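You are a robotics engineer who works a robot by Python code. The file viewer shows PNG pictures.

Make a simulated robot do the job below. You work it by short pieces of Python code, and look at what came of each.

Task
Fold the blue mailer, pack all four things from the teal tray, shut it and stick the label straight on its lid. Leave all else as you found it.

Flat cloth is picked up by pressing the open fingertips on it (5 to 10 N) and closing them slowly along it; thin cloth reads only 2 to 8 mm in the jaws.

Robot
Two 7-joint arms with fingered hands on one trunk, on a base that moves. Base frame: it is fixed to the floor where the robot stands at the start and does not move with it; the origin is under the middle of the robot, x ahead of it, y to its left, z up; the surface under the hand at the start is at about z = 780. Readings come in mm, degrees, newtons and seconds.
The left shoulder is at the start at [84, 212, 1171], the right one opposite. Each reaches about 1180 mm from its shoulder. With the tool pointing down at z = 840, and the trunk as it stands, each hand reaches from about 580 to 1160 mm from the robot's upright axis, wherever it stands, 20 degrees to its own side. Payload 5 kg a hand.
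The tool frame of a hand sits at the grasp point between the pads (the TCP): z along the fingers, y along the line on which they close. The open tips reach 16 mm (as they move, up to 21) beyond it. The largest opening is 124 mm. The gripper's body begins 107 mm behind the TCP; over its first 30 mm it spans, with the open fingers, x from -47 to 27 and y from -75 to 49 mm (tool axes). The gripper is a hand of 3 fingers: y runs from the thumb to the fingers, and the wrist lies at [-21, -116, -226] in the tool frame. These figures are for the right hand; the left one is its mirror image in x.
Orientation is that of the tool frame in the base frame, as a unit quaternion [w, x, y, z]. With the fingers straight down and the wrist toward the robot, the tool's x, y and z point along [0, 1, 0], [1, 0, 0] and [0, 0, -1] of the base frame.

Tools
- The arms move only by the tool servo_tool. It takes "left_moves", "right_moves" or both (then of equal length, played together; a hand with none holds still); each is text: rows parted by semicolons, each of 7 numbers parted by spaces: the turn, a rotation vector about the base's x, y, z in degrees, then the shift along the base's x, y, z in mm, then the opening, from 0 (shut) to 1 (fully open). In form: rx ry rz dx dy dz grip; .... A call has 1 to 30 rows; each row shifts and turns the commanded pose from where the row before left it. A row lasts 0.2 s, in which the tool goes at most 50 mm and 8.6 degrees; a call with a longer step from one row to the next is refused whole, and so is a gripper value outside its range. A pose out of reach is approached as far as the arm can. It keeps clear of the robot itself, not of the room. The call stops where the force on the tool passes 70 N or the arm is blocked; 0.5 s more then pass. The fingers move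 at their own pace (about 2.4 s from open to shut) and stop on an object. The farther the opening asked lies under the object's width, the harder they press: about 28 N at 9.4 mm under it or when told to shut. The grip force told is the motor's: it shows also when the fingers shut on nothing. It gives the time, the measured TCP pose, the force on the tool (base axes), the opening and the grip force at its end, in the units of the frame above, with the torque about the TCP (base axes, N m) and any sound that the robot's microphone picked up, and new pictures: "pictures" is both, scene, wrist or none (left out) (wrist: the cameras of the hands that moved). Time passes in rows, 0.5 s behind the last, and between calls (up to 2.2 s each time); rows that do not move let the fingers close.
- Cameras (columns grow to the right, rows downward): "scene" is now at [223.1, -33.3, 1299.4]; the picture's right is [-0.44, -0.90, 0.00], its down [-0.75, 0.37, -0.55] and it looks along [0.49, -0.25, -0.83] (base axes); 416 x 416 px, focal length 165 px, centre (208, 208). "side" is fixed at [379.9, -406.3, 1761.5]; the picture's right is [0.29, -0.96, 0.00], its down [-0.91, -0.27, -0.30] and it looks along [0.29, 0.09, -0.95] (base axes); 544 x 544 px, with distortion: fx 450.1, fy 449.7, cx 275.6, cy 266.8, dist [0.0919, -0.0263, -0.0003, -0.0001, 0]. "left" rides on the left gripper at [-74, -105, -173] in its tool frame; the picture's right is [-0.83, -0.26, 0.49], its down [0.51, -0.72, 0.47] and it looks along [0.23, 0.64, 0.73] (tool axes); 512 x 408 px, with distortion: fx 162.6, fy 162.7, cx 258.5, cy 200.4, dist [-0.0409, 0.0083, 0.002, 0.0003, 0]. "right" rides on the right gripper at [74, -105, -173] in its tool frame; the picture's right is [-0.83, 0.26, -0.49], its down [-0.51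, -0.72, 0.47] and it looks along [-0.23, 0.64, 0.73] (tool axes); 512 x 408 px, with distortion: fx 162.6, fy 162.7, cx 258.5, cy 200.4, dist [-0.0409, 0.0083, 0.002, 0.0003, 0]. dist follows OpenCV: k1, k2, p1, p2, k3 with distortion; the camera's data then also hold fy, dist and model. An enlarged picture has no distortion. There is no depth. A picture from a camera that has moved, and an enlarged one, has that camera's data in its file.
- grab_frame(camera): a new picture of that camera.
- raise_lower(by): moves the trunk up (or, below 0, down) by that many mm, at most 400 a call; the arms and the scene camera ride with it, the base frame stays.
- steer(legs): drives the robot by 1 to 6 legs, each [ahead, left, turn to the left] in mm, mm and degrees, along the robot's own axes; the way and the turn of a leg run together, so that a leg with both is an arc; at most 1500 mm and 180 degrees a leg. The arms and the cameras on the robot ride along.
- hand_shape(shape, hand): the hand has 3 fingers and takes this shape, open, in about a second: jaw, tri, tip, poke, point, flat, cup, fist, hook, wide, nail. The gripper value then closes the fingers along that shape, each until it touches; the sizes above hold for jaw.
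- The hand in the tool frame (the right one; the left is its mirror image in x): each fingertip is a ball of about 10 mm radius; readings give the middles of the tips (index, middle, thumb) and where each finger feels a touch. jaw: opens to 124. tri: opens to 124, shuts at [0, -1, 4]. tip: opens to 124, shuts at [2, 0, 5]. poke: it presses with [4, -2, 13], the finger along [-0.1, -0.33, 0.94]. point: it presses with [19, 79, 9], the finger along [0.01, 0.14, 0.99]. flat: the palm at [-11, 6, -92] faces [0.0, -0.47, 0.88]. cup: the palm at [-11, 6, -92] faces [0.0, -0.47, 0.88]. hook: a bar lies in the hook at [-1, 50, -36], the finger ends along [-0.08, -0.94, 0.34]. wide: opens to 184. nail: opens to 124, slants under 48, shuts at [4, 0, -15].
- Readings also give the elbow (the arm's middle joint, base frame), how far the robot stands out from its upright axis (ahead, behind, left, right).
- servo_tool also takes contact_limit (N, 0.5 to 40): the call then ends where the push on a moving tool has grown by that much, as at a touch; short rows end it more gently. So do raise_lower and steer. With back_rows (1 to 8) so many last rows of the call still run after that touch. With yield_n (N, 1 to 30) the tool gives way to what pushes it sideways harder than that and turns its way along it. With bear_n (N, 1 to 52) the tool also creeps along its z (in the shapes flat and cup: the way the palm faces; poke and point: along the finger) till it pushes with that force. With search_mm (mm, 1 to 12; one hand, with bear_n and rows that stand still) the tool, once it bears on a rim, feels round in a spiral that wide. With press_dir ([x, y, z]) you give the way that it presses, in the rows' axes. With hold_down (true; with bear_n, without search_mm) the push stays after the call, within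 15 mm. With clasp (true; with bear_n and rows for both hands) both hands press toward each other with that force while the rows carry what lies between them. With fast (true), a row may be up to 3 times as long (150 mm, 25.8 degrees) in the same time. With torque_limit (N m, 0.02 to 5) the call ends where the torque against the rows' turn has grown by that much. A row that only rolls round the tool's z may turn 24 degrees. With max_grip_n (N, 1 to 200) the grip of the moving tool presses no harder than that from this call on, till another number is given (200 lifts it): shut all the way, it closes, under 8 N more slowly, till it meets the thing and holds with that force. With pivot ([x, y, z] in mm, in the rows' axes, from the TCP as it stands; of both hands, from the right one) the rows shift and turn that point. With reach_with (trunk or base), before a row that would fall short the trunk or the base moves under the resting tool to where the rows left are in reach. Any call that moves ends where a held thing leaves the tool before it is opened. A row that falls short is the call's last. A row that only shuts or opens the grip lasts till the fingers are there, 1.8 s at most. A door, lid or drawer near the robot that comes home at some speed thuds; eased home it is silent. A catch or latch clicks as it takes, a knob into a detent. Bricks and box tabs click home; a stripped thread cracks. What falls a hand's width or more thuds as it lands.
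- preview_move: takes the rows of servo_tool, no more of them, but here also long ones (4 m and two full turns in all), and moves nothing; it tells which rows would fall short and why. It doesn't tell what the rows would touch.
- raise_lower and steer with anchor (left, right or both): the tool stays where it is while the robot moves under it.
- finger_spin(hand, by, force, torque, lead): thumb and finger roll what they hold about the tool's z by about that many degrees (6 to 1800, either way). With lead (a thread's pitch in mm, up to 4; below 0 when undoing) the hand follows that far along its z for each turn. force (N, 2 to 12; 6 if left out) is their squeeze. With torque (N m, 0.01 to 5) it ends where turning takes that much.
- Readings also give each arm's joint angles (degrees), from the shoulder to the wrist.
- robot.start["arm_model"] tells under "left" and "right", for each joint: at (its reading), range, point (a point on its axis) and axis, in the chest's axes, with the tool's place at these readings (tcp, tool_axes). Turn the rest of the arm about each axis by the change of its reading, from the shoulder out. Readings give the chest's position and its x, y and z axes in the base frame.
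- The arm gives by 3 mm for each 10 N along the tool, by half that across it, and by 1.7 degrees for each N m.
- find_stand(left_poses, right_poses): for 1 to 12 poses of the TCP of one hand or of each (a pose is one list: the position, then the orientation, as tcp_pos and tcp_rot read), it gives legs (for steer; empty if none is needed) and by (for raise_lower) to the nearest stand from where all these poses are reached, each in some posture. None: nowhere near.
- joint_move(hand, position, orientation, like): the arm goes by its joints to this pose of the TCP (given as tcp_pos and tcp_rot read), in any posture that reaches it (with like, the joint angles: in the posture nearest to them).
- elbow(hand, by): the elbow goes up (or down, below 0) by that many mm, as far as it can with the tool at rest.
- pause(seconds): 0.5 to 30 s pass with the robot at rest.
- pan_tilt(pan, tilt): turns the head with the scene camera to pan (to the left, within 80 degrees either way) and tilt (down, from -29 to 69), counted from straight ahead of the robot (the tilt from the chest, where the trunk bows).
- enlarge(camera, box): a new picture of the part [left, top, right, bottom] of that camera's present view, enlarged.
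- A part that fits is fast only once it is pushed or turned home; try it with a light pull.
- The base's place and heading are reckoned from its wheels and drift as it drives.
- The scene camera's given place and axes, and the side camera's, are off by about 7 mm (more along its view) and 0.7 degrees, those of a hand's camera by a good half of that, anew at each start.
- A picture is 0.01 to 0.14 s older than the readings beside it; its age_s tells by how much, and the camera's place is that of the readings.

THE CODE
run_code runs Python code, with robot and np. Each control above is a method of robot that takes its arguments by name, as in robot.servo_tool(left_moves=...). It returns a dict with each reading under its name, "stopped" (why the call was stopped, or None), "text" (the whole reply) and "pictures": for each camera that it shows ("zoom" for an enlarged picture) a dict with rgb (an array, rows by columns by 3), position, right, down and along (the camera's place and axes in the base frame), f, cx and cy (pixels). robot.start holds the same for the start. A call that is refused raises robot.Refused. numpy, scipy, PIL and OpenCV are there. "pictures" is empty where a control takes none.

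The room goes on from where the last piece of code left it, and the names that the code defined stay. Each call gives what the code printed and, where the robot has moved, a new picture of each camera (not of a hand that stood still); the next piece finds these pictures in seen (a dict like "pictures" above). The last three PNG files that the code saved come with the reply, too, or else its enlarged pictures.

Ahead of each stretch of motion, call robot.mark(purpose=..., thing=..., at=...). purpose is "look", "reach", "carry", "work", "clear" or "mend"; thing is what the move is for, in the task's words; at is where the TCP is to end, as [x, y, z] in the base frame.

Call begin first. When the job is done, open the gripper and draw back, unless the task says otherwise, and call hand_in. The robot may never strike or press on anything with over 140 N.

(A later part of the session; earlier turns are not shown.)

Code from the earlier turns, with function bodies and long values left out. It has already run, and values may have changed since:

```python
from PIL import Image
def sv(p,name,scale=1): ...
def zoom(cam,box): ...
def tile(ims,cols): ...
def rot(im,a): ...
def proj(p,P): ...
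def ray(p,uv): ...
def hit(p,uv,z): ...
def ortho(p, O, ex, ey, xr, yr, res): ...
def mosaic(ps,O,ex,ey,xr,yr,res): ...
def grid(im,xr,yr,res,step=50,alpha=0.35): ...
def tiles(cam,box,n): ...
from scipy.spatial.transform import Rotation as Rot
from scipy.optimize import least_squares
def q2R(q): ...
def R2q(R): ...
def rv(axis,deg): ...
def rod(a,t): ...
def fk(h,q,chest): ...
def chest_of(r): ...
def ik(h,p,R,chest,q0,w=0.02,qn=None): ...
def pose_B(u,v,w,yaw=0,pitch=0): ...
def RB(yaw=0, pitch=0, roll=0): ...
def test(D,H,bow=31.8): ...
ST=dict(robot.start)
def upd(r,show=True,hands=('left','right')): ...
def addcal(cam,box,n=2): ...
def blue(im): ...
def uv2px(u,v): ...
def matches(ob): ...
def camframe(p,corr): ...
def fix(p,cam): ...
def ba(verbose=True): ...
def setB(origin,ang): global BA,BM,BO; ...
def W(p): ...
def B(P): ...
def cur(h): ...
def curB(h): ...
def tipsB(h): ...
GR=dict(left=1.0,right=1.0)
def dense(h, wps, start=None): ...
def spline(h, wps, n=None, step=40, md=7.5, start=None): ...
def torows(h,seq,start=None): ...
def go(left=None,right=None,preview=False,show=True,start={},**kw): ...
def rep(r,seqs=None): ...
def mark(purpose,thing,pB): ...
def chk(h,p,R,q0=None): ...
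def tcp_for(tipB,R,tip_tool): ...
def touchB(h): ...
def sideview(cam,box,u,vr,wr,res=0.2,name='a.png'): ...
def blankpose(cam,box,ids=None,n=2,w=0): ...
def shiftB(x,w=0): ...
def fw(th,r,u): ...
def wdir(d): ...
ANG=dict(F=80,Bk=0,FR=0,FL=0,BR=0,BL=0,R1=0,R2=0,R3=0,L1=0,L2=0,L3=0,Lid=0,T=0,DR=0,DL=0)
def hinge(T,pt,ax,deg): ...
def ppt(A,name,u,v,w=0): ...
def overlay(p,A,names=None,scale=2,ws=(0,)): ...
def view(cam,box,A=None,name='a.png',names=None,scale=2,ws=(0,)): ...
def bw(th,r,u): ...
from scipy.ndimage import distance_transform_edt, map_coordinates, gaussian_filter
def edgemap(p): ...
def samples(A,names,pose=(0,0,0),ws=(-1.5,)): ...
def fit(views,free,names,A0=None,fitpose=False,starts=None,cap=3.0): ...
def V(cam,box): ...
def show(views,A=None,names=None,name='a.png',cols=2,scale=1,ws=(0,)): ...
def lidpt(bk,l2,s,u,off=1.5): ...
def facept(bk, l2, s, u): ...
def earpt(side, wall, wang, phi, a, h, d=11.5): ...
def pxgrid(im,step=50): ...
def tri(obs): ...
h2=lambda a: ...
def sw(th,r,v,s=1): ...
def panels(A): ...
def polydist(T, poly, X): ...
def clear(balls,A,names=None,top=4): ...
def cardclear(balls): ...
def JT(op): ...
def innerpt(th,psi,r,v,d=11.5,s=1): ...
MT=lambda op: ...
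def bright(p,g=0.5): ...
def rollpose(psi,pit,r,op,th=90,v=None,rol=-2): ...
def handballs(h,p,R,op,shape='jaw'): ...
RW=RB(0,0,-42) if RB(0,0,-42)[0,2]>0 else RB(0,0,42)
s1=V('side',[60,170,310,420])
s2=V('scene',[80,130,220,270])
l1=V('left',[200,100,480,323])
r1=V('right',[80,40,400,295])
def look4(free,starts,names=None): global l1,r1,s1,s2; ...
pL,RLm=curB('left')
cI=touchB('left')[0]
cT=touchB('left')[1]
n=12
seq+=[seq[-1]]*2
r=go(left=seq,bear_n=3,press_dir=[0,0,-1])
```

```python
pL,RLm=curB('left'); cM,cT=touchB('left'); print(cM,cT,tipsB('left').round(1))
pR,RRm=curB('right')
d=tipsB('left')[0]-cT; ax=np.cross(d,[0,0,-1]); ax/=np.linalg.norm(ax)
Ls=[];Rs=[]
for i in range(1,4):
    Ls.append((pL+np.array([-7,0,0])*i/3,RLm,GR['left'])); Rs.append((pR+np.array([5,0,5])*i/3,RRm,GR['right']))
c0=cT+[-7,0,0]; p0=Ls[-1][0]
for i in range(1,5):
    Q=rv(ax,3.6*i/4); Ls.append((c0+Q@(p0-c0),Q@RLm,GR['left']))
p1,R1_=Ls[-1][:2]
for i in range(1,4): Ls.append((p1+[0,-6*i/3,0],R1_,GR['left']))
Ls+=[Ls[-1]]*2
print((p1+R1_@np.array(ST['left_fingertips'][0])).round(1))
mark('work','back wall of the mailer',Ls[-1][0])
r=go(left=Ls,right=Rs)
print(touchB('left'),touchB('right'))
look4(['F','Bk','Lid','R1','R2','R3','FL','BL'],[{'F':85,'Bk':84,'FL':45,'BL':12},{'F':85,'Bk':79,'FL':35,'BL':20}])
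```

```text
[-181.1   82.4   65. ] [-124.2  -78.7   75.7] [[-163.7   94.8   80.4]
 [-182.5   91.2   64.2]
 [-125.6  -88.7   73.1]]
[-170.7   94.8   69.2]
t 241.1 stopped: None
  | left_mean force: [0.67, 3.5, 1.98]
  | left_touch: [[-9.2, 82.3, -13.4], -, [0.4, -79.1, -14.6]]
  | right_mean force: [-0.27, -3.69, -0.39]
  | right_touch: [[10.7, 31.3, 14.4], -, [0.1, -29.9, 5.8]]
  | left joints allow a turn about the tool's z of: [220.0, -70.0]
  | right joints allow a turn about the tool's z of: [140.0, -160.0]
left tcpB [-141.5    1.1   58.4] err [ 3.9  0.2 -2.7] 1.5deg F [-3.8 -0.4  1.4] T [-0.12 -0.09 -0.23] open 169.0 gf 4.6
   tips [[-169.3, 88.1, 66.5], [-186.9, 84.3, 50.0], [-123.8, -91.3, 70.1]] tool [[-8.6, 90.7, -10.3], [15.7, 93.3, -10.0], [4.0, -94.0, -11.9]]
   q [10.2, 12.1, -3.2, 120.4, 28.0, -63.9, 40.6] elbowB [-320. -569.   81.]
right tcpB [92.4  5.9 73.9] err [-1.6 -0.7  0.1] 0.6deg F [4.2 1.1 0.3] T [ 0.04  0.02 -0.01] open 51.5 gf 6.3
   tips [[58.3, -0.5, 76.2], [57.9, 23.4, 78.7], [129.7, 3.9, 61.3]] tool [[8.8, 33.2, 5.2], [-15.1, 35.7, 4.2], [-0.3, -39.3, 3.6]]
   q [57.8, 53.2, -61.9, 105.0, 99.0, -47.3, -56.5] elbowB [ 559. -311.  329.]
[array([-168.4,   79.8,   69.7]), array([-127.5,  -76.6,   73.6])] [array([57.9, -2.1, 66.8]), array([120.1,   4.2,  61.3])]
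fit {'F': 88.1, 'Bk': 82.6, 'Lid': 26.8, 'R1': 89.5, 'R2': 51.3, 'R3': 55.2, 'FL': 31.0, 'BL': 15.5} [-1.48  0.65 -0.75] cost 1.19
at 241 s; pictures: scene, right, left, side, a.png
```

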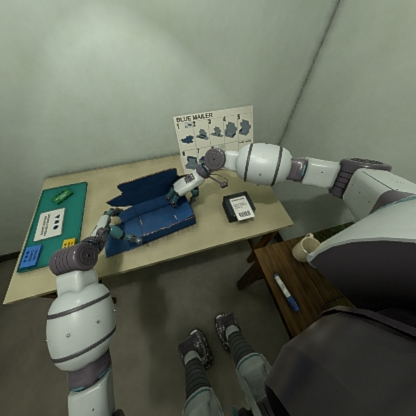

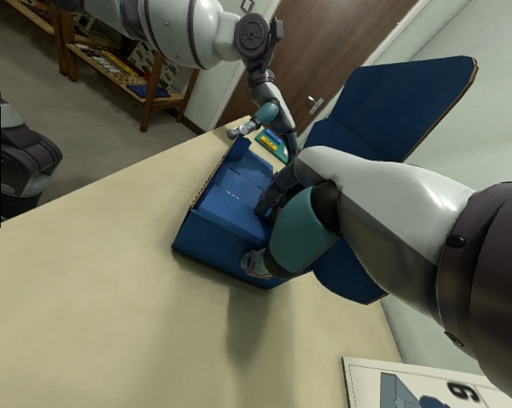

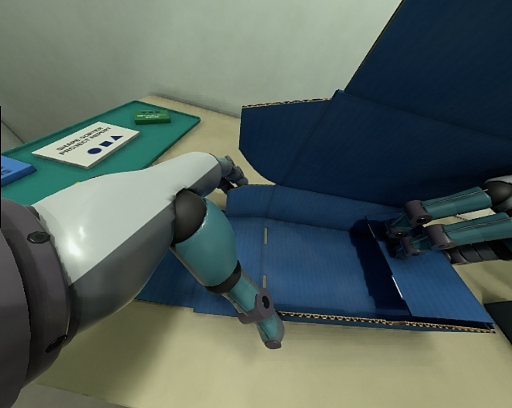

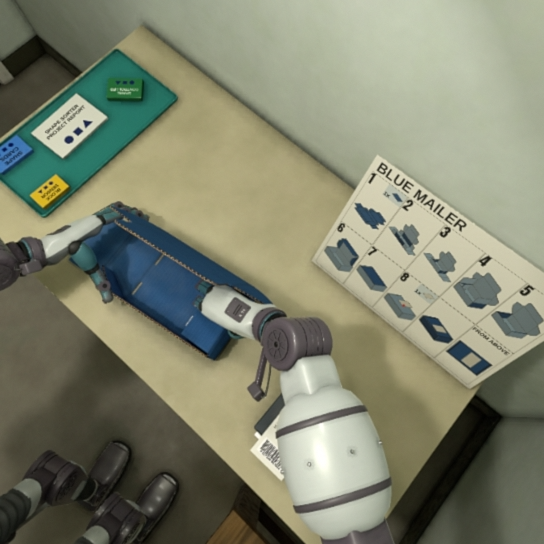

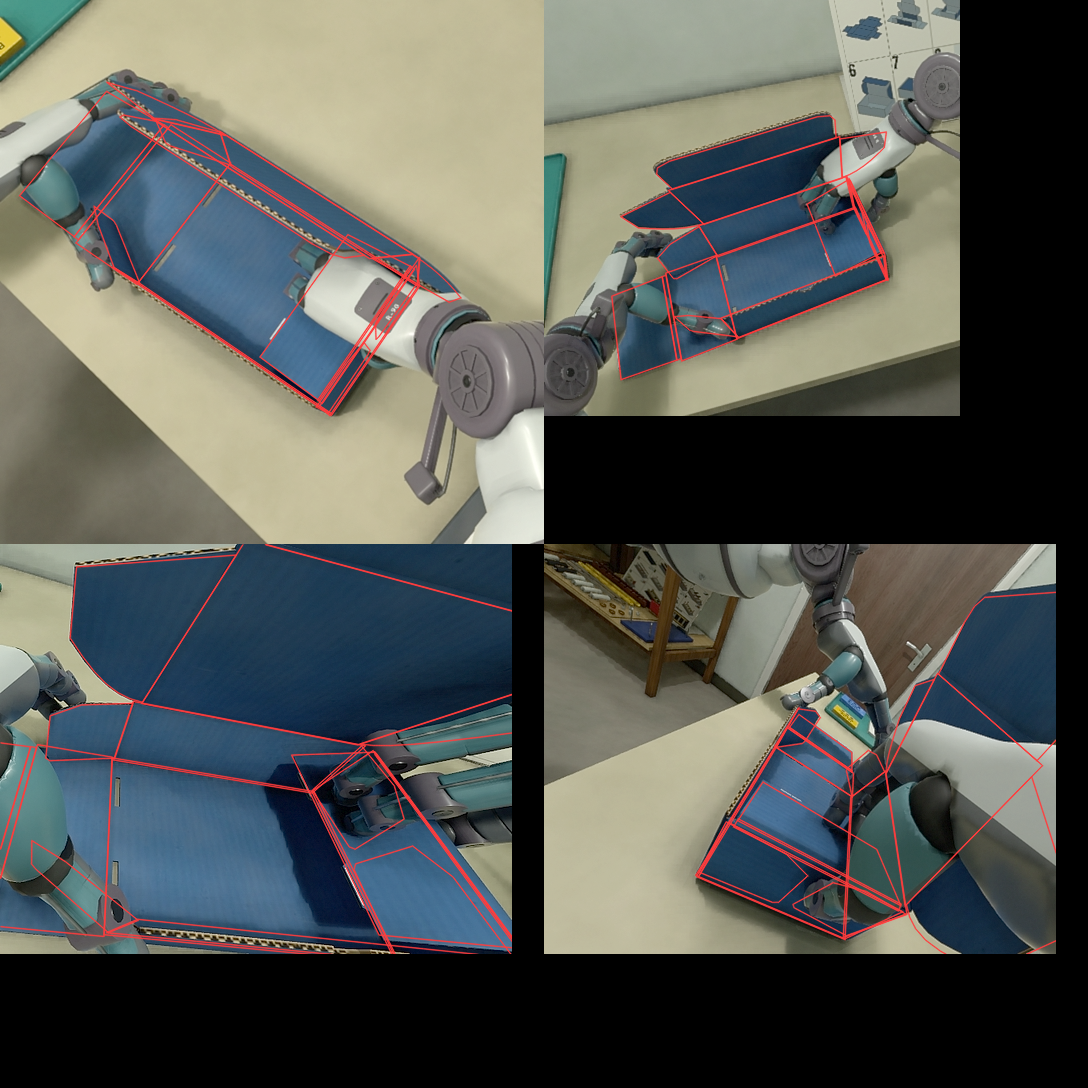

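```python
pL,RLm=curB('left'); pR,RRm=curB('right'); t=tipsB('right'); print(t.round(1), (Rot.from_matrix(RRm@RB(90,0,0).T).as_rotvec(degrees=True)).round(1))
TT=np.array(ST['right_fingertips'][2]); th0=t[2]
Ls=[(pL+[0,-1.5,0],RLm,GR['left']),(pL+[0,-3,0],RLm,GR['left'])]
Rs=[(pR,RRm,52/124)]*2
n=9
for i in range(1,n+1):
    f=i/n; R=rv([0,1,0],-10*f)@RRm
    Rs.append((tcp_for(th0+[0,0,-27*f],R,TT),R,52/124))
print((Rs[-1][0]+np.array(ST['right_fingertips'])@Rs[-1][1].T).round(1))
mark('work','right inner wall of the mailer',Rs[-1][0])
r=go(left=Ls,right=Rs,contact_limit=13)
print(touchB('left'),touchB('right'))
look4(['F','Bk','Lid','R1','R2','R3','FL','BL'],[{'R2':65,'R3':70},{'R2':35,'R3':85}])
```

```text
[[ 59.8  -0.4  76.2]
 [ 59.   23.5  78.7]
 [131.1   5.   61.3]] [ 2.6 13.4 -3.2]
[[ 58.3  -0.4  36.6]
 [ 57.1  23.5  38.9]
 [131.1   5.   34.3]]
t 243.9 stopped: None
  | left_touch: [[-6.6, 81.5, -15.9], -, [-1.3, -77.0, -14.3]]
  | right_touch: [-, [-21.2, 33.7, 15.7], [1.7, -26.7, 3.5]]
  | left joints allow a turn about the tool's z of: [220.0, -70.0]
  | right joints allow a turn about the tool's z of: [140.0, -160.0]
left tcpB [-140.    -3.2   58.7] err [0.  1.1 0.3] 0.3deg F [-1.1  0.1  0.7] T [ 0.05 -0.05 -0.08] open 168.6 gf 5.1
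   tips [[-169.4, 81.9, 66.9], [-186.4, 79.4, 50.5], [-119.3, -92.9, 69.9]] tool [[-7.8, 89.5, -10.7], [15.7, 93.3, -10.0], [2.1, -92.1, -10.2]]
   q [9.8, 12.0, -3.2, 120.7, 27.8, -63.7, 40.6] elbowB [-311. -576.   80.]
right tcpB [91.1  6.3 42.4] err [-1.  -0.2  2.2] 0.4deg F [ 2.1 -1.   4.8] T [ 0.29  0.1  -0.16] open 51.3 gf 1.2
   tips [[56.6, -1.0, 39.4], [55.9, 23.1, 41.8], [126.7, 4.3, 37.0]] tool [[9.4, 33.8, 4.8], [-14.7, 35.9, 3.7], [0.2, -35.9, 3.1]]
   q [60.9, 50.6, -66.6, 105.1, 85.9, -50.5, -46.2] elbowB [ 548. -281.  325.]
[array([-171.1,   73.1,   70.4]), array([-124.3,  -78.3,   74.4])] [array([57.8, 30.1, 30. ]), array([117.4,   3.4,  37.1])]
fit {'F': 90.6, 'Bk': 82.8, 'Lid': 39.3, 'R1': 89.6, 'R2': 34.7, 'R3': 100.3, 'FL': 29.4, 'BL': 2.1} [-7.27  7.14  5.94] cost 1.17
at 244 s; pictures: scene, right, left, side, a.png
```

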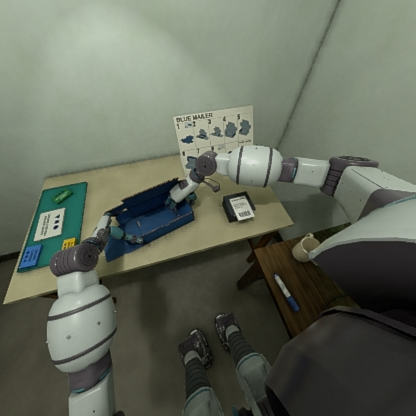

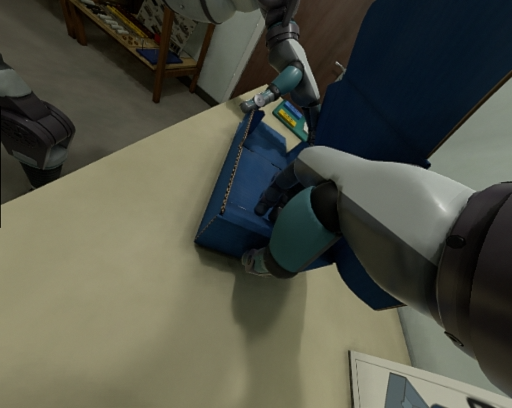

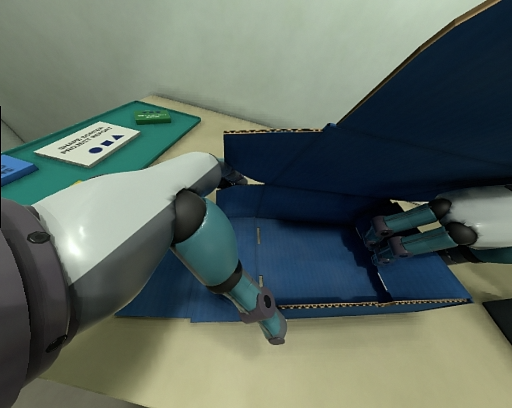

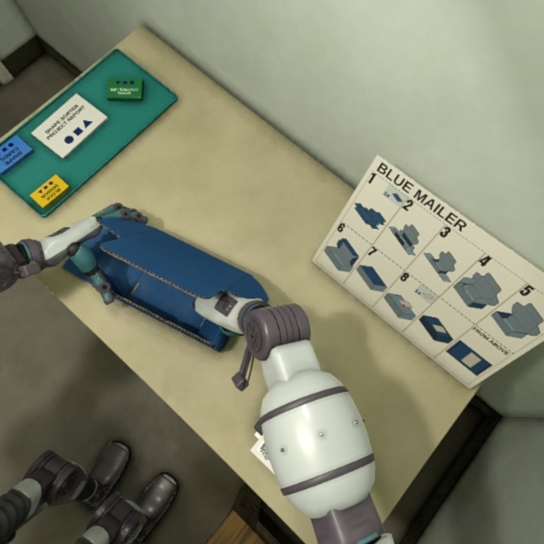

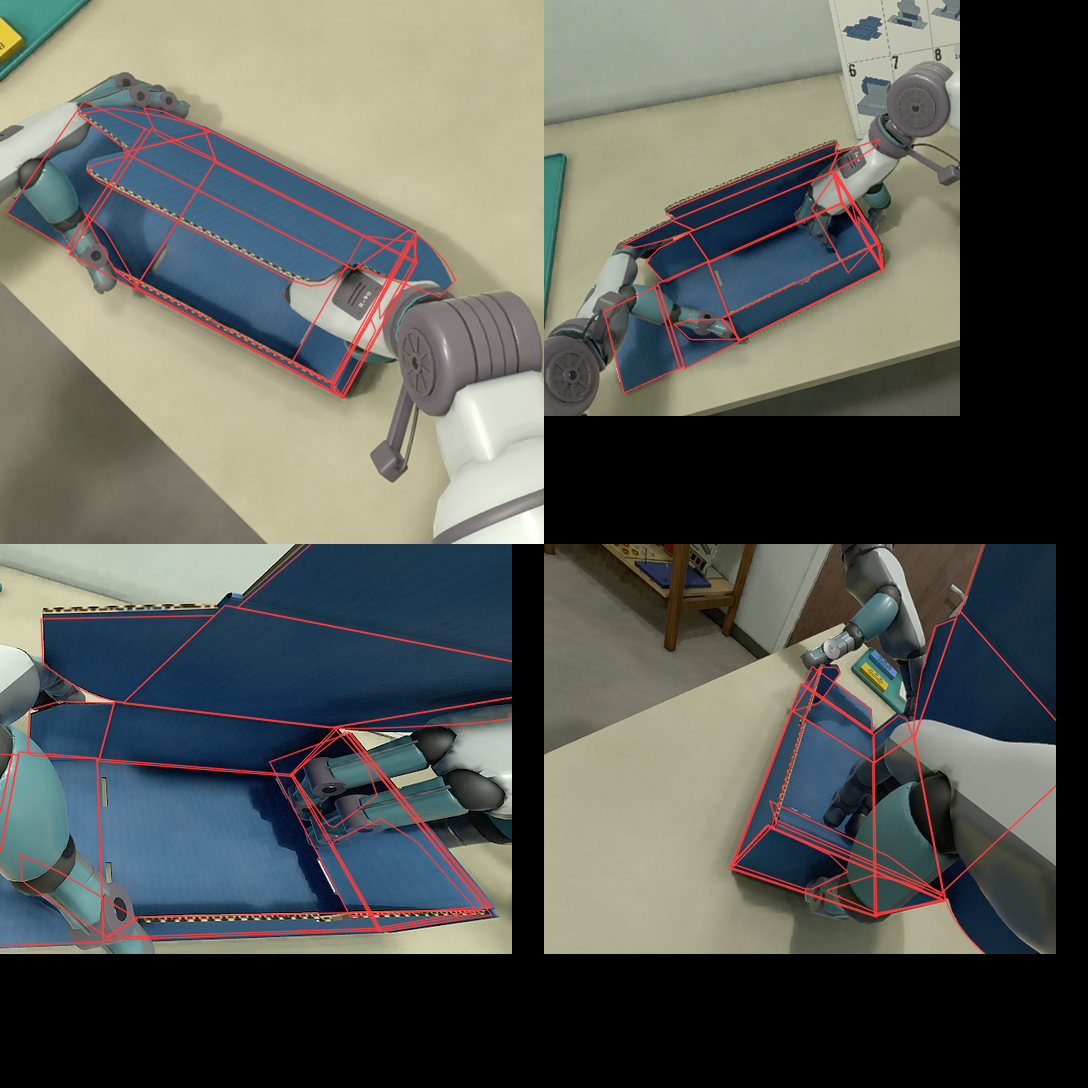

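```python
pR,RRm=curB('right'); print(pR.round(1),tipsB('right').round(1),touchB('right'),(Rot.from_matrix(RRm@RB(90,0,0).T).as_rotvec(degrees=True)).round(1))
print(clear(handballs('right',pR,RRm,51),ANG,top=8))
print(tipsB('left').round(1),touchB('left'))
s3=V('side',[205,255,295,345]); s4=V('scene',[160,160,220,220]); l3=V('left',[350,170,490,310]); r3=V('right',[290,120,470,300])
Image.fromarray(tile([bright(x,0.6)['rgb'] for x in (s3,s4,l3,r3)],2)).save('b.png')
```

```text
[ 97.8 -11.   42.4] [[ 62.7 -14.7  39.4]
 [ 64.5   9.3  41.8]
 [132.9 -16.7  37. ]] [array([67. , 16.1, 30. ]), array([123.6, -16.7,  37.1])] [ 3.1  3.5 -9.1]
[(-5.0, 'R3', 'middle', 15), (-3.1, 'R3', 'index', 7), (-1.6, 'DR', 'palm', 35), (1.8, 'R1', 'thumb', 31), (3.5, 'lid', 'palm', 34), (4.1, 'FR', 'thumb', 31), (6.8, 'R2', 'thumb', 25), (9.0, 'DR', 'wrist', 42)]
[[-153.5   91.2   66.9]
 [-170.7   90.4   50.5]
 [-121.8  -87.9   69.9]] [array([-156.1,   82.6,   70.4]), array([-125.3,  -72.9,   74.4])]
at 244 s; pictures: b.png
```

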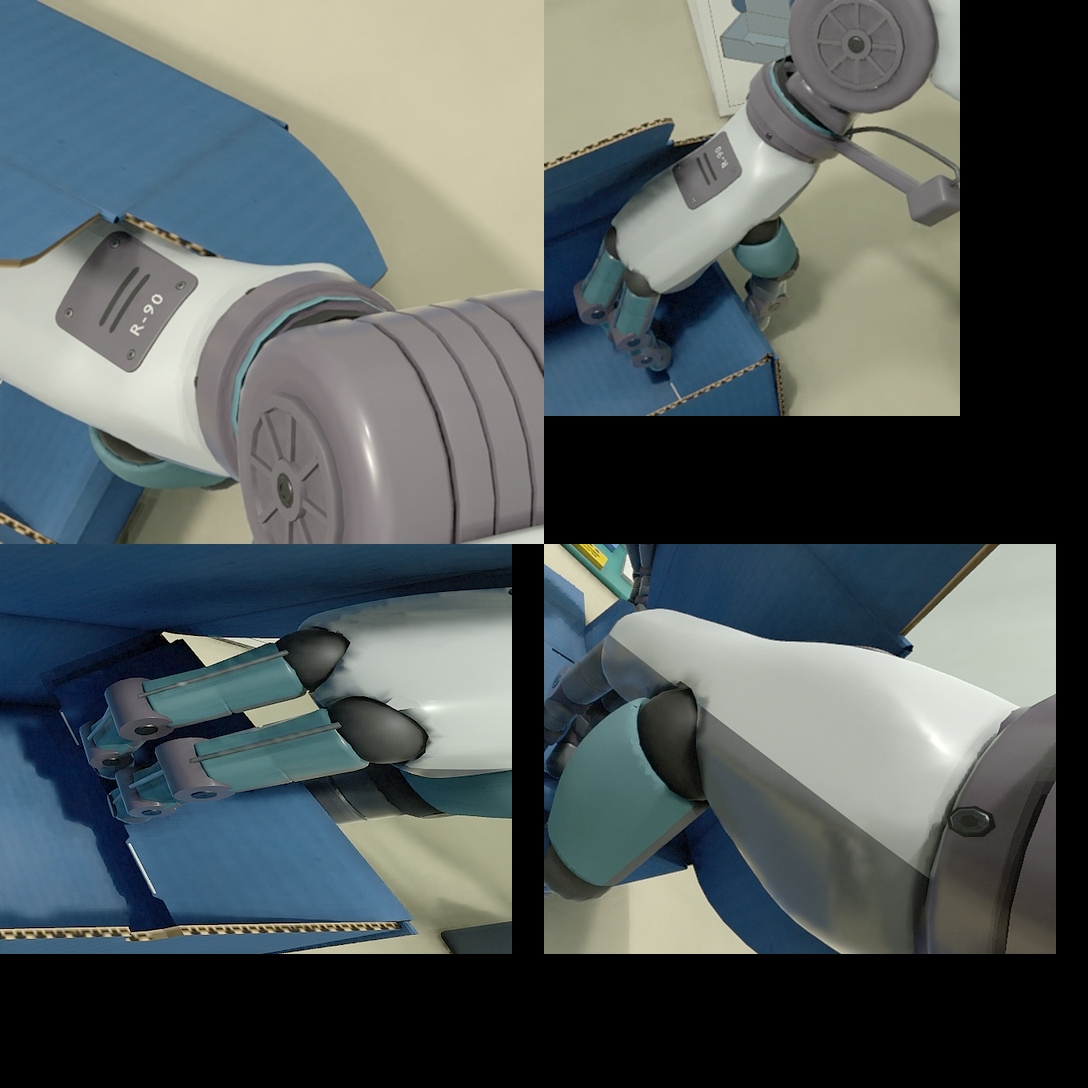

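```python
pR,RRm=curB('right'); t=tipsB('right'); TT=np.array(ST['right_fingertips'][2]); th0=t[2]
Rn=RB(85,3.5,-17)
sl=Rot.from_matrix(Rn@RRm.T).as_rotvec()
Rs=[]
for i in range(1,5):
    R=Rot.from_rotvec(sl*i/4).as_matrix()@RRm; Rs.append((tcp_for(th0+[0,0,0.5*i/4],R,TT),R,52/124))
mark('work','right inner wall of the mailer',Rs[-1][0])
r=go(right=Rs,contact_limit=10)
print(touchB('left'),touchB('right'))
look4(['F','Bk','Lid','R1','R2','R3','FL','BL'],[{'R2':65,'R3':70,'Lid':32},{'R2':35,'R3':100,'Lid':38}])
```

```text
t 246.2 stopped: None
  | left_touch: [[-10.8, 72.2, -3.8], -, [-0.4, -73.7, -3.0]]
  | right_touch: [[10.2, 28.6, 10.2], -, [-0.5, -26.6, 2.8]]
  | right joints allow a turn about the tool's z of: [210.0, -210.0]
right tcpB [ 96.4 -16.1  41.4] err [-1.  -1.8 -1.3] 0.5deg F [1.  0.8 1.1] T [-0.01  0.01  0.  ] open 52.2 gf 0.9
   tips [[60.3, -18.8, 36.4], [63.4, 3.6, 42.9], [133.3, -18.0, 36.8]] tool [[7.6, 35.4, 5.0], [-15.9, 34.6, 5.2], [-0.5, -37.2, 2.9]]
   q [57.7, 53.6, -67.0, 111.9, 72.9, -42.5, -47.0] elbowB [ 537. -373.  325.]
[array([-141.9,   75. ,   65.7]), array([-118.2,  -69.3,   66.5])] [array([ 66.6, -20.4,  30.3]), array([122.8, -17.1,  37.4])]
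fit {'F': 86.7, 'Bk': 96.9, 'Lid': 33.1, 'R1': 86.9, 'R2': 45.8, 'R3': 85.3, 'FL': 9.0, 'BL': 9.0} [ 5.37 19.05 -5.1 ] cost 1.38
at 247 s; pictures: scene, right, left, side, a.png
```

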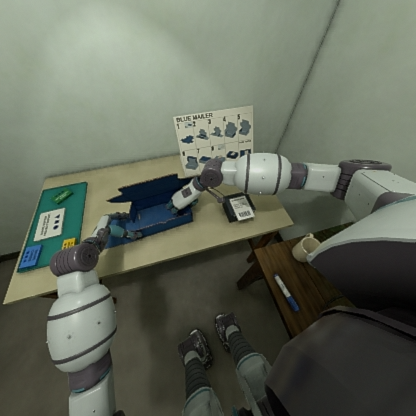

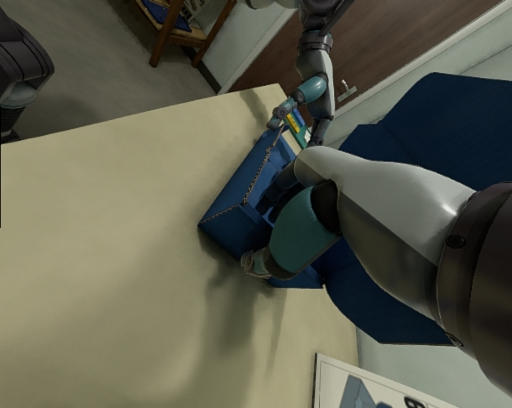

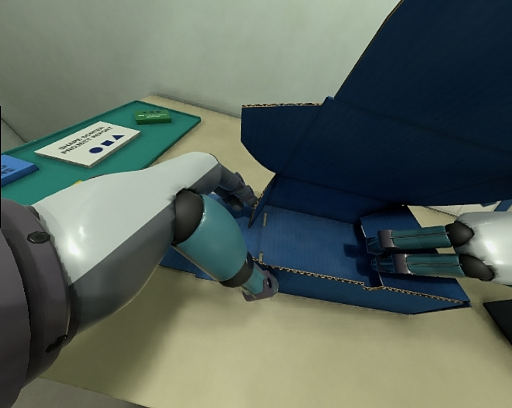

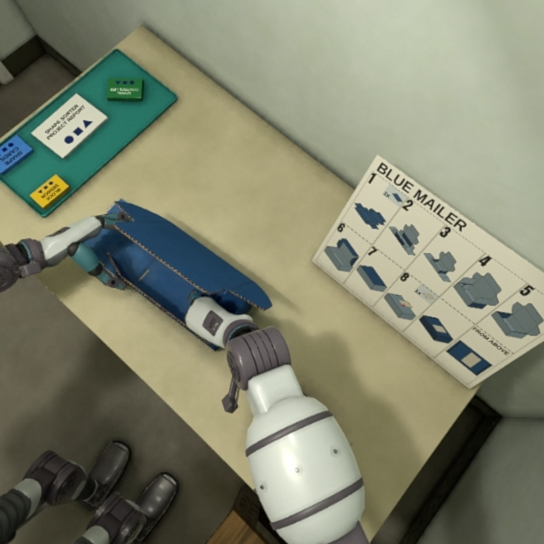

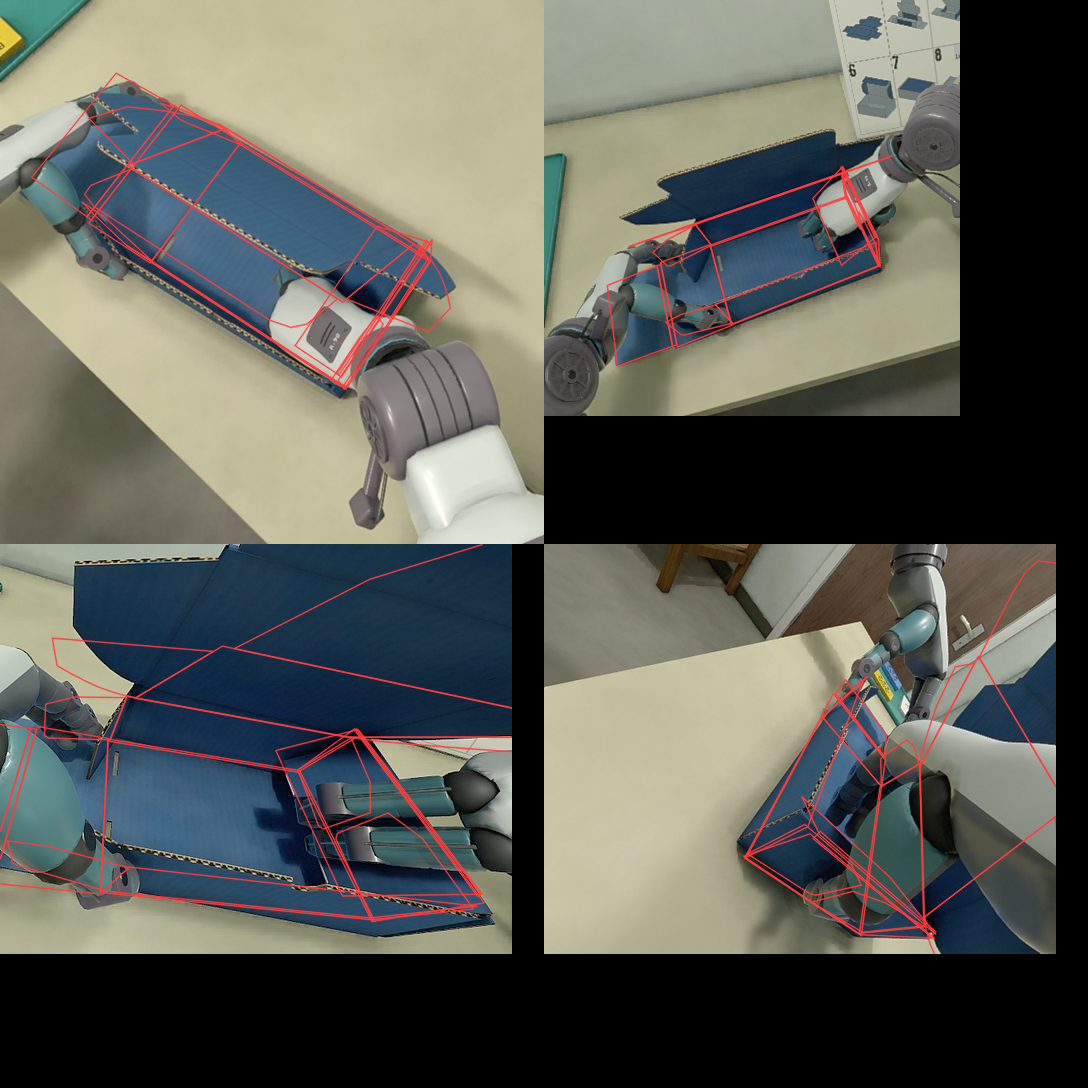

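```python
print(BO,BA); rep(r,('left','right'))
Image.fromarray(tile([bright(x,0.7)['rgb'] for x in (s1,s2,l1,r1)],2)).save('b.png')
```

```text
[ 576.68131012 -167.62240223  782.28646588] -15.70131401961756
t 246.2 stopped: None
  | left_touch: [[-10.8, 72.2, -3.8], -, [-0.4, -73.7, -3.0]]
  | right_touch: [[10.2, 28.6, 10.2], -, [-0.5, -26.6, 2.8]]
  | right joints allow a turn about the tool's z of: [210.0, -210.0]
left tcpB [-135.4  -28.4   59.8]  F [-0.7 -2.8  2. ] T [-0.    0.04 -0.17] open 153.5 gf 17.3
   tips [[-154.8, 49.7, 64.5], [-174.7, 45.3, 47.9], [-116.2, -108.2, 64.8]] tool [[-9.6, 79.9, -3.8], [16.5, 82.6, -5.1], [3.8, -82.1, -3.8]]
   q [9.8, 12.0, -3.2, 120.8, 27.7, -63.8, 40.6] elbowB [-316. -598.   80.]
right tcpB [ 93.8 -26.9  41.4]  F [0.9 0.9 1.1] T [-0.01  0.01  0.  ] open 52.2 gf 0.9
   tips [[58.0, -32.8, 36.4], [59.2, -10.3, 42.9], [130.8, -25.5, 36.8]] tool [[7.6, 35.4, 5.0], [-15.9, 34.6, 5.2], [-0.5, -37.2, 2.9]]
   q [57.7, 53.6, -67.0, 111.9, 72.9, -42.5, -47.0] elbowB [ 564. -343.  325.]
at 247 s; pictures: b.png
```

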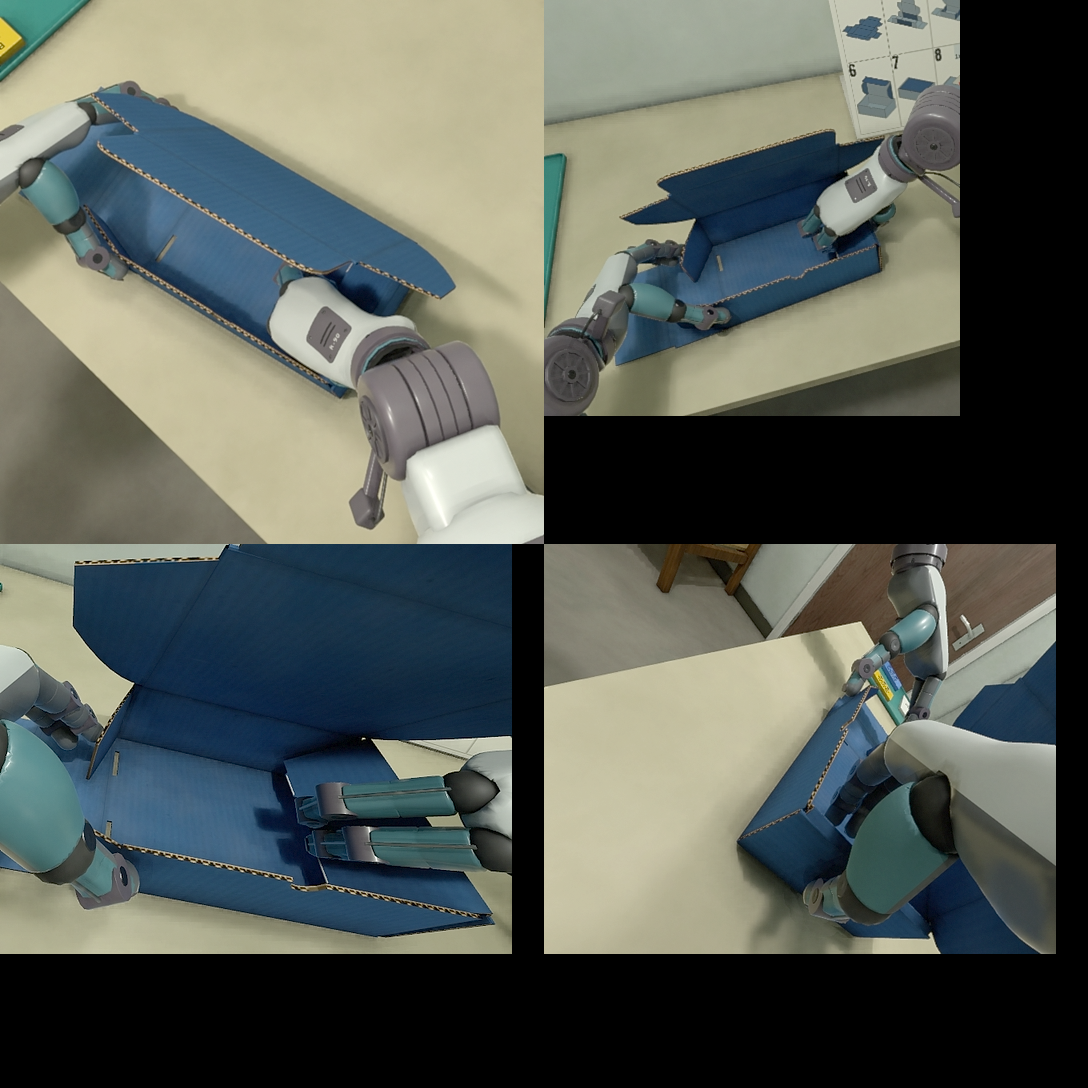

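```python
def tb(*obs):
    P,e=tri(list(obs)); return B(P).round(1),np.round(e,1)
print('FR bottom',tb((s1,(340,397)),(s2,(336,272)),(l1,(383,393)),(r1,(194,299))))
print('FR top',tb((l1,(494,378)),(r1,(264,264))))
print('BL top',tb((l1,(135,140)),(s2,(151,219))))
print('slot',tb((l1,(115,231)),(s2,(177,272))))
print('notch',tb((l1,(309,338)),(s2,(254,276))))
def fit6(views,free,names,A0,x0,cap=3.0):
    D=[edgemap(p) for p in views]
    def pts(x):
        A=dict(A0); A.update({k:x[6+i] for i,k in enumerate(free)})
        Q=(samples(A,names)-BO)@BM; Q=Q@Rot.from_rotvec(np.radians(x[3:6])).as_matrix().T+x[:3]
        return BO+Q@BM.T
    def f(x,c):
        Q=pts(x); out=[]
        for p,d in zip(views,D):
            uv=proj(p,Q); h,w=d.shape; rng=np.linalg.norm(Q-p['position'],axis=1)
            e=map_coordinates(d,[np.clip(uv[:,1]-.5,0,h-1),np.clip(uv[:,0]-.5,0,w-1)],order=1)*rng/p['f']
            e[(uv[:,0]<0)|(uv[:,0]>w)|(uv[:,1]<0)|(uv[:,1]>h)]=c*2
            out.append(e/np.sqrt(1+(e/c)**2))
        return np.concatenate(out)
    x=np.array(list(x0)+[A0[k] for k in free],float)
    for c in(3*cap,cap,cap/2): x=least_squares(f,x,args=(c,),jac='3-point',max_nfev=40).x
    print(x[:6].round(1),dict(zip(free,x[6:].round(1))),(f(x,cap/2)**2).mean().round(2))
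    A=dict(A0); A.update({k:x[6+i] for i,k in enumerate(free)}); return A,x[:6]
def show6(views,A,x,name='a.png'):
    global BO,BM
    o,m=BO,BM; BO=o+m@x[:3]; BM=m@Rot.from_rotvec(np.radians(x[3:6])).as_matrix()
    try: show([bright(v,0.7) for v in views],A,name=name)
    finally: BO,BM=o,m
```

```text
FR bottom (array([116.5, -88.4,   2.8]), array([3.9, 1.9, 1.1, 2.1]))
FR top (array([112.6, -89.1,  82. ]), array([0.8, 0.8]))
BL top (array([-113.9,   65.3,   89.4]), array([1.6, 1.6]))
slot (array([-113.6,   19.3,    8.3]), array([4.7, 4.7]))
notch (array([ -2.3, -78.9,  71.7]), array([3.4, 3.4]))
at 247 s; pictures: none, as the robot has not moved
```

```python
A0=dict(ANG); A0.update(F=92,Bk=86,Lid=32,R1=89,R2=45,R3=88,FL=30,BL=70,FR=90,BR=90)
names=['floor','front','back','lid','tuck','R1','R3','DR','DL','L1','L3','BL']
res=[]
for x0 in([0,-10,5,0,0,0],[0,-10,6,4,0,0],[0,-10,6,-4,0,0],[0,-8,8,0,3,2],[0,-14,3,0,0,3]):
    for F in(92,102):
        A0['F']=F; res.append(fit6([s1,s2,l1,r1],['F','Bk','Lid','R1','R3','BL','L1'],names,A0,x0))
```

```text
[ 1.3 -4.5  4.4 -0.8 -0.6 -2.4] {'F': np.float64(88.6), 'Bk': np.float64(92.9), 'Lid': np.float64(25.2), 'R1': np.float64(88.6), 'R3': np.float64(89.4), 'BL': np.float64(60.1), 'L1': np.float64(-2.6)} 1.33
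[ 1.9 -4.4  4.1 -0.8 -0.7 -2.4] {'F': np.float64(88.5), 'Bk': np.float64(92.8), 'Lid': np.float64(25.2), 'R1': np.float64(89.0), 'R3': np.float64(88.9), 'BL': np.float64(59.4), 'L1': np.float64(0.2)} 1.33
[ 2.2 -4.8  5.2 -1.2 -0.8 -2.5] {'F': np.float64(88.1), 'Bk': np.float64(93.2), 'Lid': np.float64(25.3), 'R1': np.float64(89.8), 'R3': np.float64(87.8), 'BL': np.float64(59.2), 'L1': np.float64(-2.3)} 1.32
[ 1.3 -4.5  4.4 -0.8 -0.6 -2.4] {'F': np.float64(88.6), 'Bk': np.float64(92.9), 'Lid': np.float64(25.2), 'R1': np.float64(88.6), 'R3': np.float64(89.4), 'BL': np.float64(60.1), 'L1': np.float64(-2.6)} 1.33
[ 2.3 -4.7  4.9 -1.1 -0.8 -2.5] {'F': np.float64(88.3), 'Bk': np.float64(93.1), 'Lid': np.float64(25.2), 'R1': np.float64(90.3), 'R3': np.float64(89.0), 'BL': np.float64(59.2), 'L1': np.float64(0.0)} 1.33
[ 1.9 -4.4  4.1 -0.8 -0.7 -2.4] {'F': np.float64(88.5), 'Bk': np.float64(92.9), 'Lid': np.float64(25.1), 'R1': np.float64(89.0), 'R3': np.float64(88.9), 'BL': np.float64(54.9), 'L1': np.float64(0.2)} 1.33
[-0.3 -4.   4.3 -0.5  1.1 -1. ] {'F': np.float64(89.0), 'Bk': np.float64(93.4), 'Lid': np.float64(24.4), 'R1': np.float64(87.9), 'R3': np.float64(88.9), 'BL': np.float64(57.3), 'L1': np.float64(-4.6)} 1.35
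[-0.3 -3.9  4.4 -0.8  1.  -1.1] {'F': np.float64(88.2), 'Bk': np.float64(93.5), 'Lid': np.float64(24.5), 'R1': np.float64(87.8), 'R3': np.float64(89.1), 'BL': np.float64(57.2), 'L1': np.float64(4.2)} 1.37
[-1.8 -4.9  5.5 -0.9  0.6 -1.6] {'F': np.float64(88.7), 'Bk': np.float64(93.5), 'Lid': np.float64(24.6), 'R1': np.float64(87.6), 'R3': np.float64(90.9), 'BL': np.float64(58.6), 'L1': np.float64(-5.5)} 1.34
[-5.2 -3.3  3.7 -0.6  1.6 -0.6] {'F': np.float64(88.6), 'Bk': np.float64(93.8), 'Lid': np.float64(24.0), 'R1': np.float64(84.1), 'R3': np.float64(91.5), 'BL': np.float64(65.2), 'L1': np.float64(-3.4)} 1.37
at 247 s; pictures: none, as the robot has not moved
```

```python
A,x=res[2]
show6([s1,s2,l1,r1],A,x)
l4=V('left',[200,160,330,264]); l5=V('left',[340,190,490,330]); s5=V('scene',[95,185,200,255]); r5=V('right',[180,100,340,300])
Image.fromarray(tile([bright(v,0.6)['rgb'] for v in (l4,l5,s5,r5)],2)).save('b.png')
```

```text
at 247 s; pictures: a.png, b.png
```

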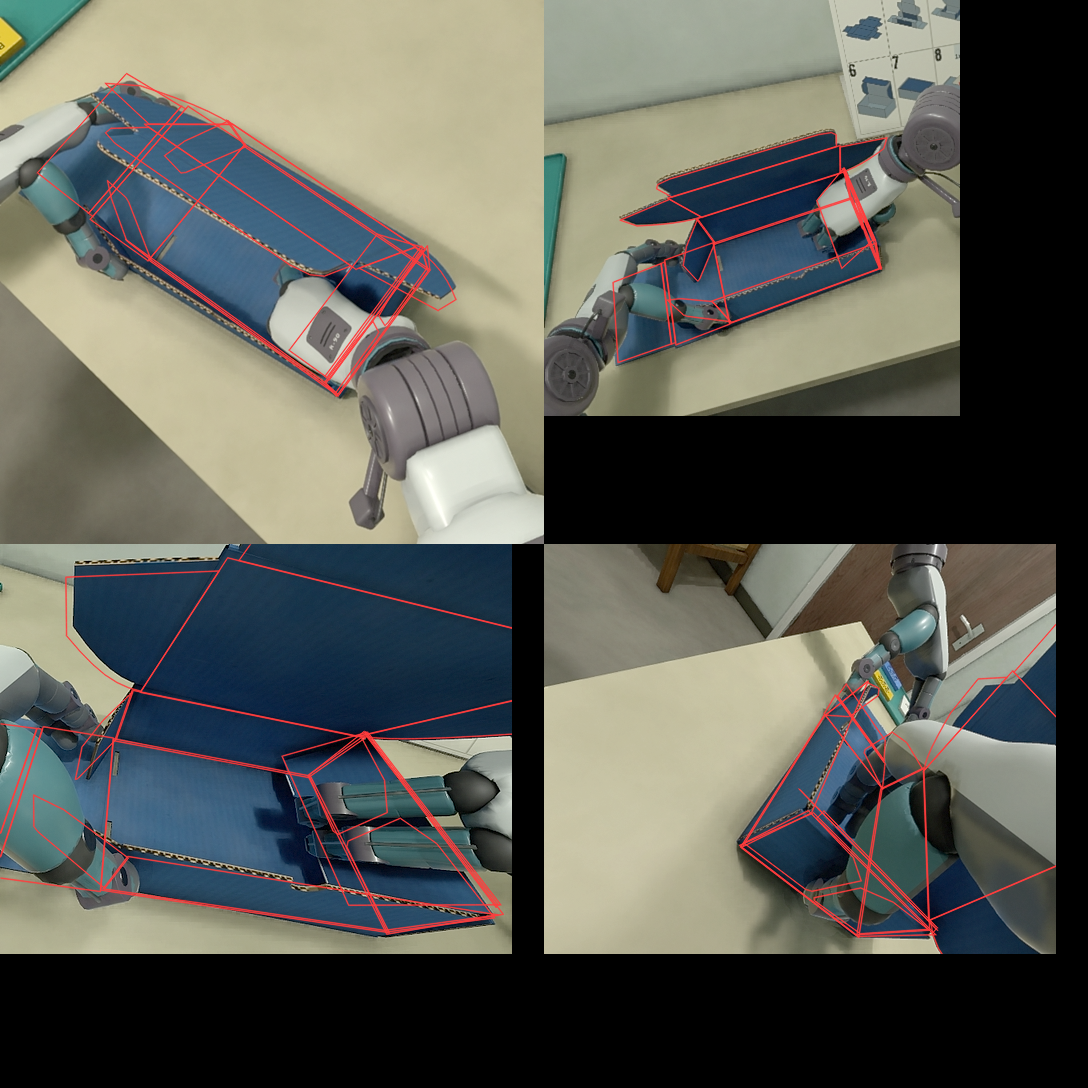

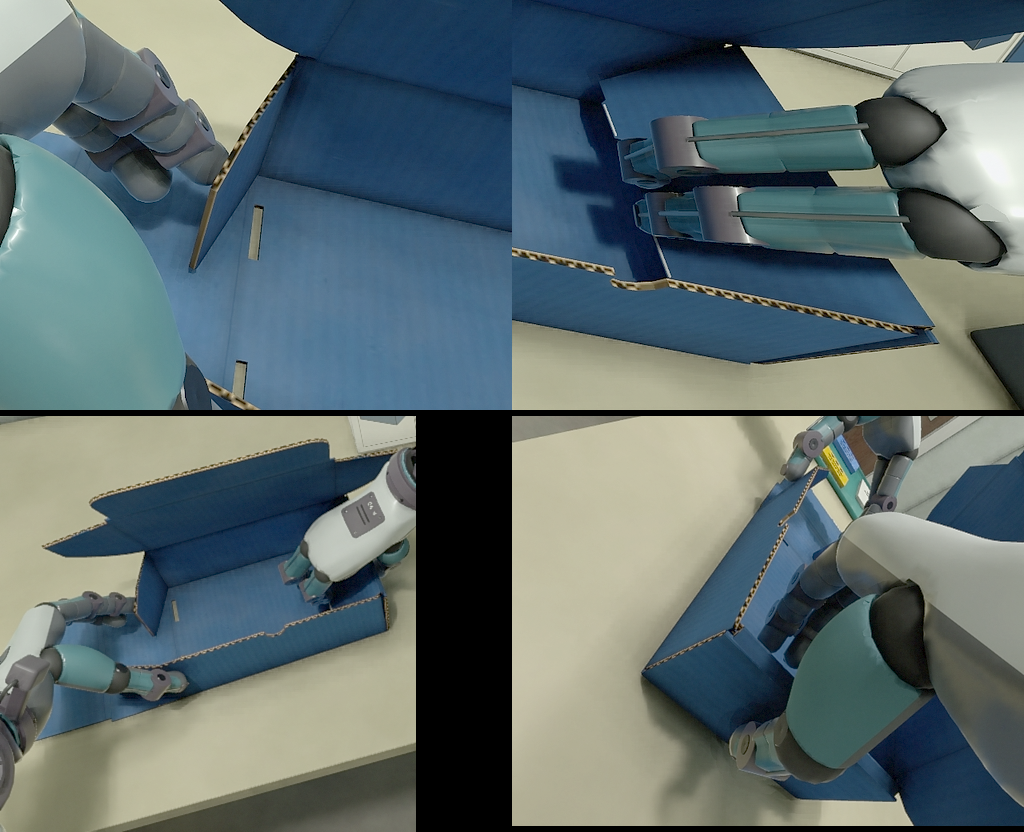

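```python
def fitm(views,free,names,A0,poses):
    o,a=BO.copy(),BA; best=None
    import io,contextlib
    for ps0 in poses:
        setB(o,a); shiftB(ps0); buf=io.StringIO()
        with contextlib.redirect_stdout(buf): A,ps=fit(views,free,names,A0=A0,fitpose=True)
        c=float(buf.getvalue().split('cost')[1]); shiftB(ps)
        if best is None or c<best[0]: best=(c,A,BO.copy(),BA,buf.getvalue())
    setB(best[2],best[3]); ANG.update(best[1]); print(best[4],BO.round(1),round(BA,2))
A0=dict(ANG); A0.update(F=91,Bk=85,Lid=32,R1=89,R2=45,R3=88,FL=20,BL=70,FR=90,BR=90)
fitm([s1,s2,l1,r1],['F','Bk','Lid','R1','R2','R3','BL','FL'],names+['FL'],A0,[(-3,-12,1),(0,-12,3),(-3,-16,3),(-2,-10,0),(-2,-14,5),(2,-16,1)])
show([bright(v,0.7) for v in (s1,s2,l1,r1)])
print(tipsB('right').round(1),tipsB('left').round(1),touchB('left'),touchB('right'))
```

```text
fit {'F': 88.5, 'Bk': 90.8, 'Lid': 26.4, 'R1': 88.5, 'R2': 26.5, 'R3': 105.3, 'BL': 57.1, 'FL': 2.5} [ 3.39  9.36 -3.99] cost 1.35
 [ 574.1 -167.1  782.3] -18.69
[[ 59.3 -27.2  36.4]
 [ 59.2  -4.6  42.9]
 [131.5 -16.1  36.8]] [[-157.5   44.1   64.5]
 [-177.2   38.7   47.9]
 [-110.8 -111.6   64.8]] [array([-154. ,   37.3,   65.7]), array([-110.3, -102.3,   66.5])] [array([ 65.8, -27.8,  30.3]), array([121. , -16.7,  37.4])]
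at 247 s; pictures: a.png
```

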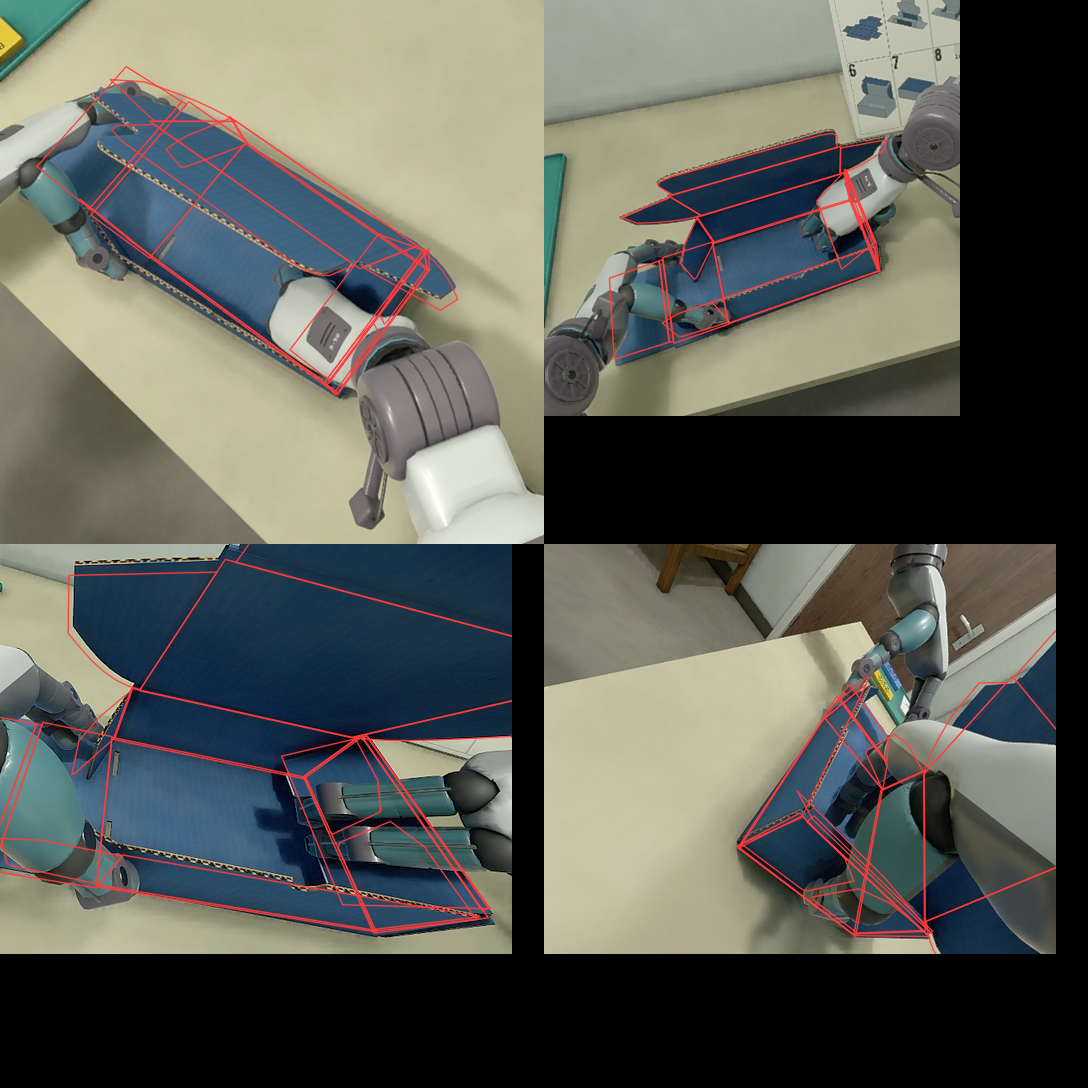

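```python
r=robot.pause(seconds=0.5); upd(r,False); rep(r)
s1=V('side',[60,170,310,420]); s2=V('scene',[80,130,220,270]); l1=V('left',[200,100,480,323]); r1=V('right',[80,40,400,295])
print('FR bottom',tb((s2,(336,272)),(l1,(383,393)),(r1,(194,299))))
Image.fromarray(tile([bright(x,0.7)['rgb'] for x in (s1,s2,l1,r1)],2)).save('b.png')
```

```text
t 247.8 stopped: None
  | left_mean force: [0.15, 1.19, -0.23]
  | left_touch: [[-13.9, 54.6, 10.5], -, [-1.0, -52.4, 5.3]]
  | right_mean force: [-0.26, -0.87, 0.86]
  | right_touch: [[10.1, 28.5, 10.2], -, [-0.8, -27.9, 4.3]]
left tcpB [-135.3  -33.7   58.2]  F [-0.5  0.5 -0.4] T [ 0.01  0.01 -0.01] open 107.6 gf 2.0
   tips [[-146.4, 27.6, 55.9], [-165.0, 20.8, 40.2], [-113.2, -92.1, 56.2]] tool [[-9.0, 61.3, 6.5], [16.2, 62.3, 5.0], [3.5, -62.3, 4.3]]
   q [9.8, 11.9, -3.2, 120.7, 27.4, -63.7, 40.7] elbowB [-284. -612.   80.]
right tcpB [ 94.7 -19.5  41.5]  F [ 0.6 -0.9  1.4] T [ 0.01  0.   -0.02] open 52.1 gf 1.0
   tips [[59.3, -27.3, 36.5], [59.3, -4.7, 43.0], [132.4, -17.0, 36.6]] tool [[7.6, 35.4, 5.0], [-15.9, 34.6, 5.2], [0.4, -38.0, 2.9]]
   q [57.7, 53.6, -67.0, 112.0, 72.7, -42.5, -46.8] elbowB [ 581. -311.  325.]
FR bottom (array([118.8, -80.8,   4. ]), array([0.4, 0.3, 0.6]))
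at 248 s; pictures: scene, left, side, b.png
```

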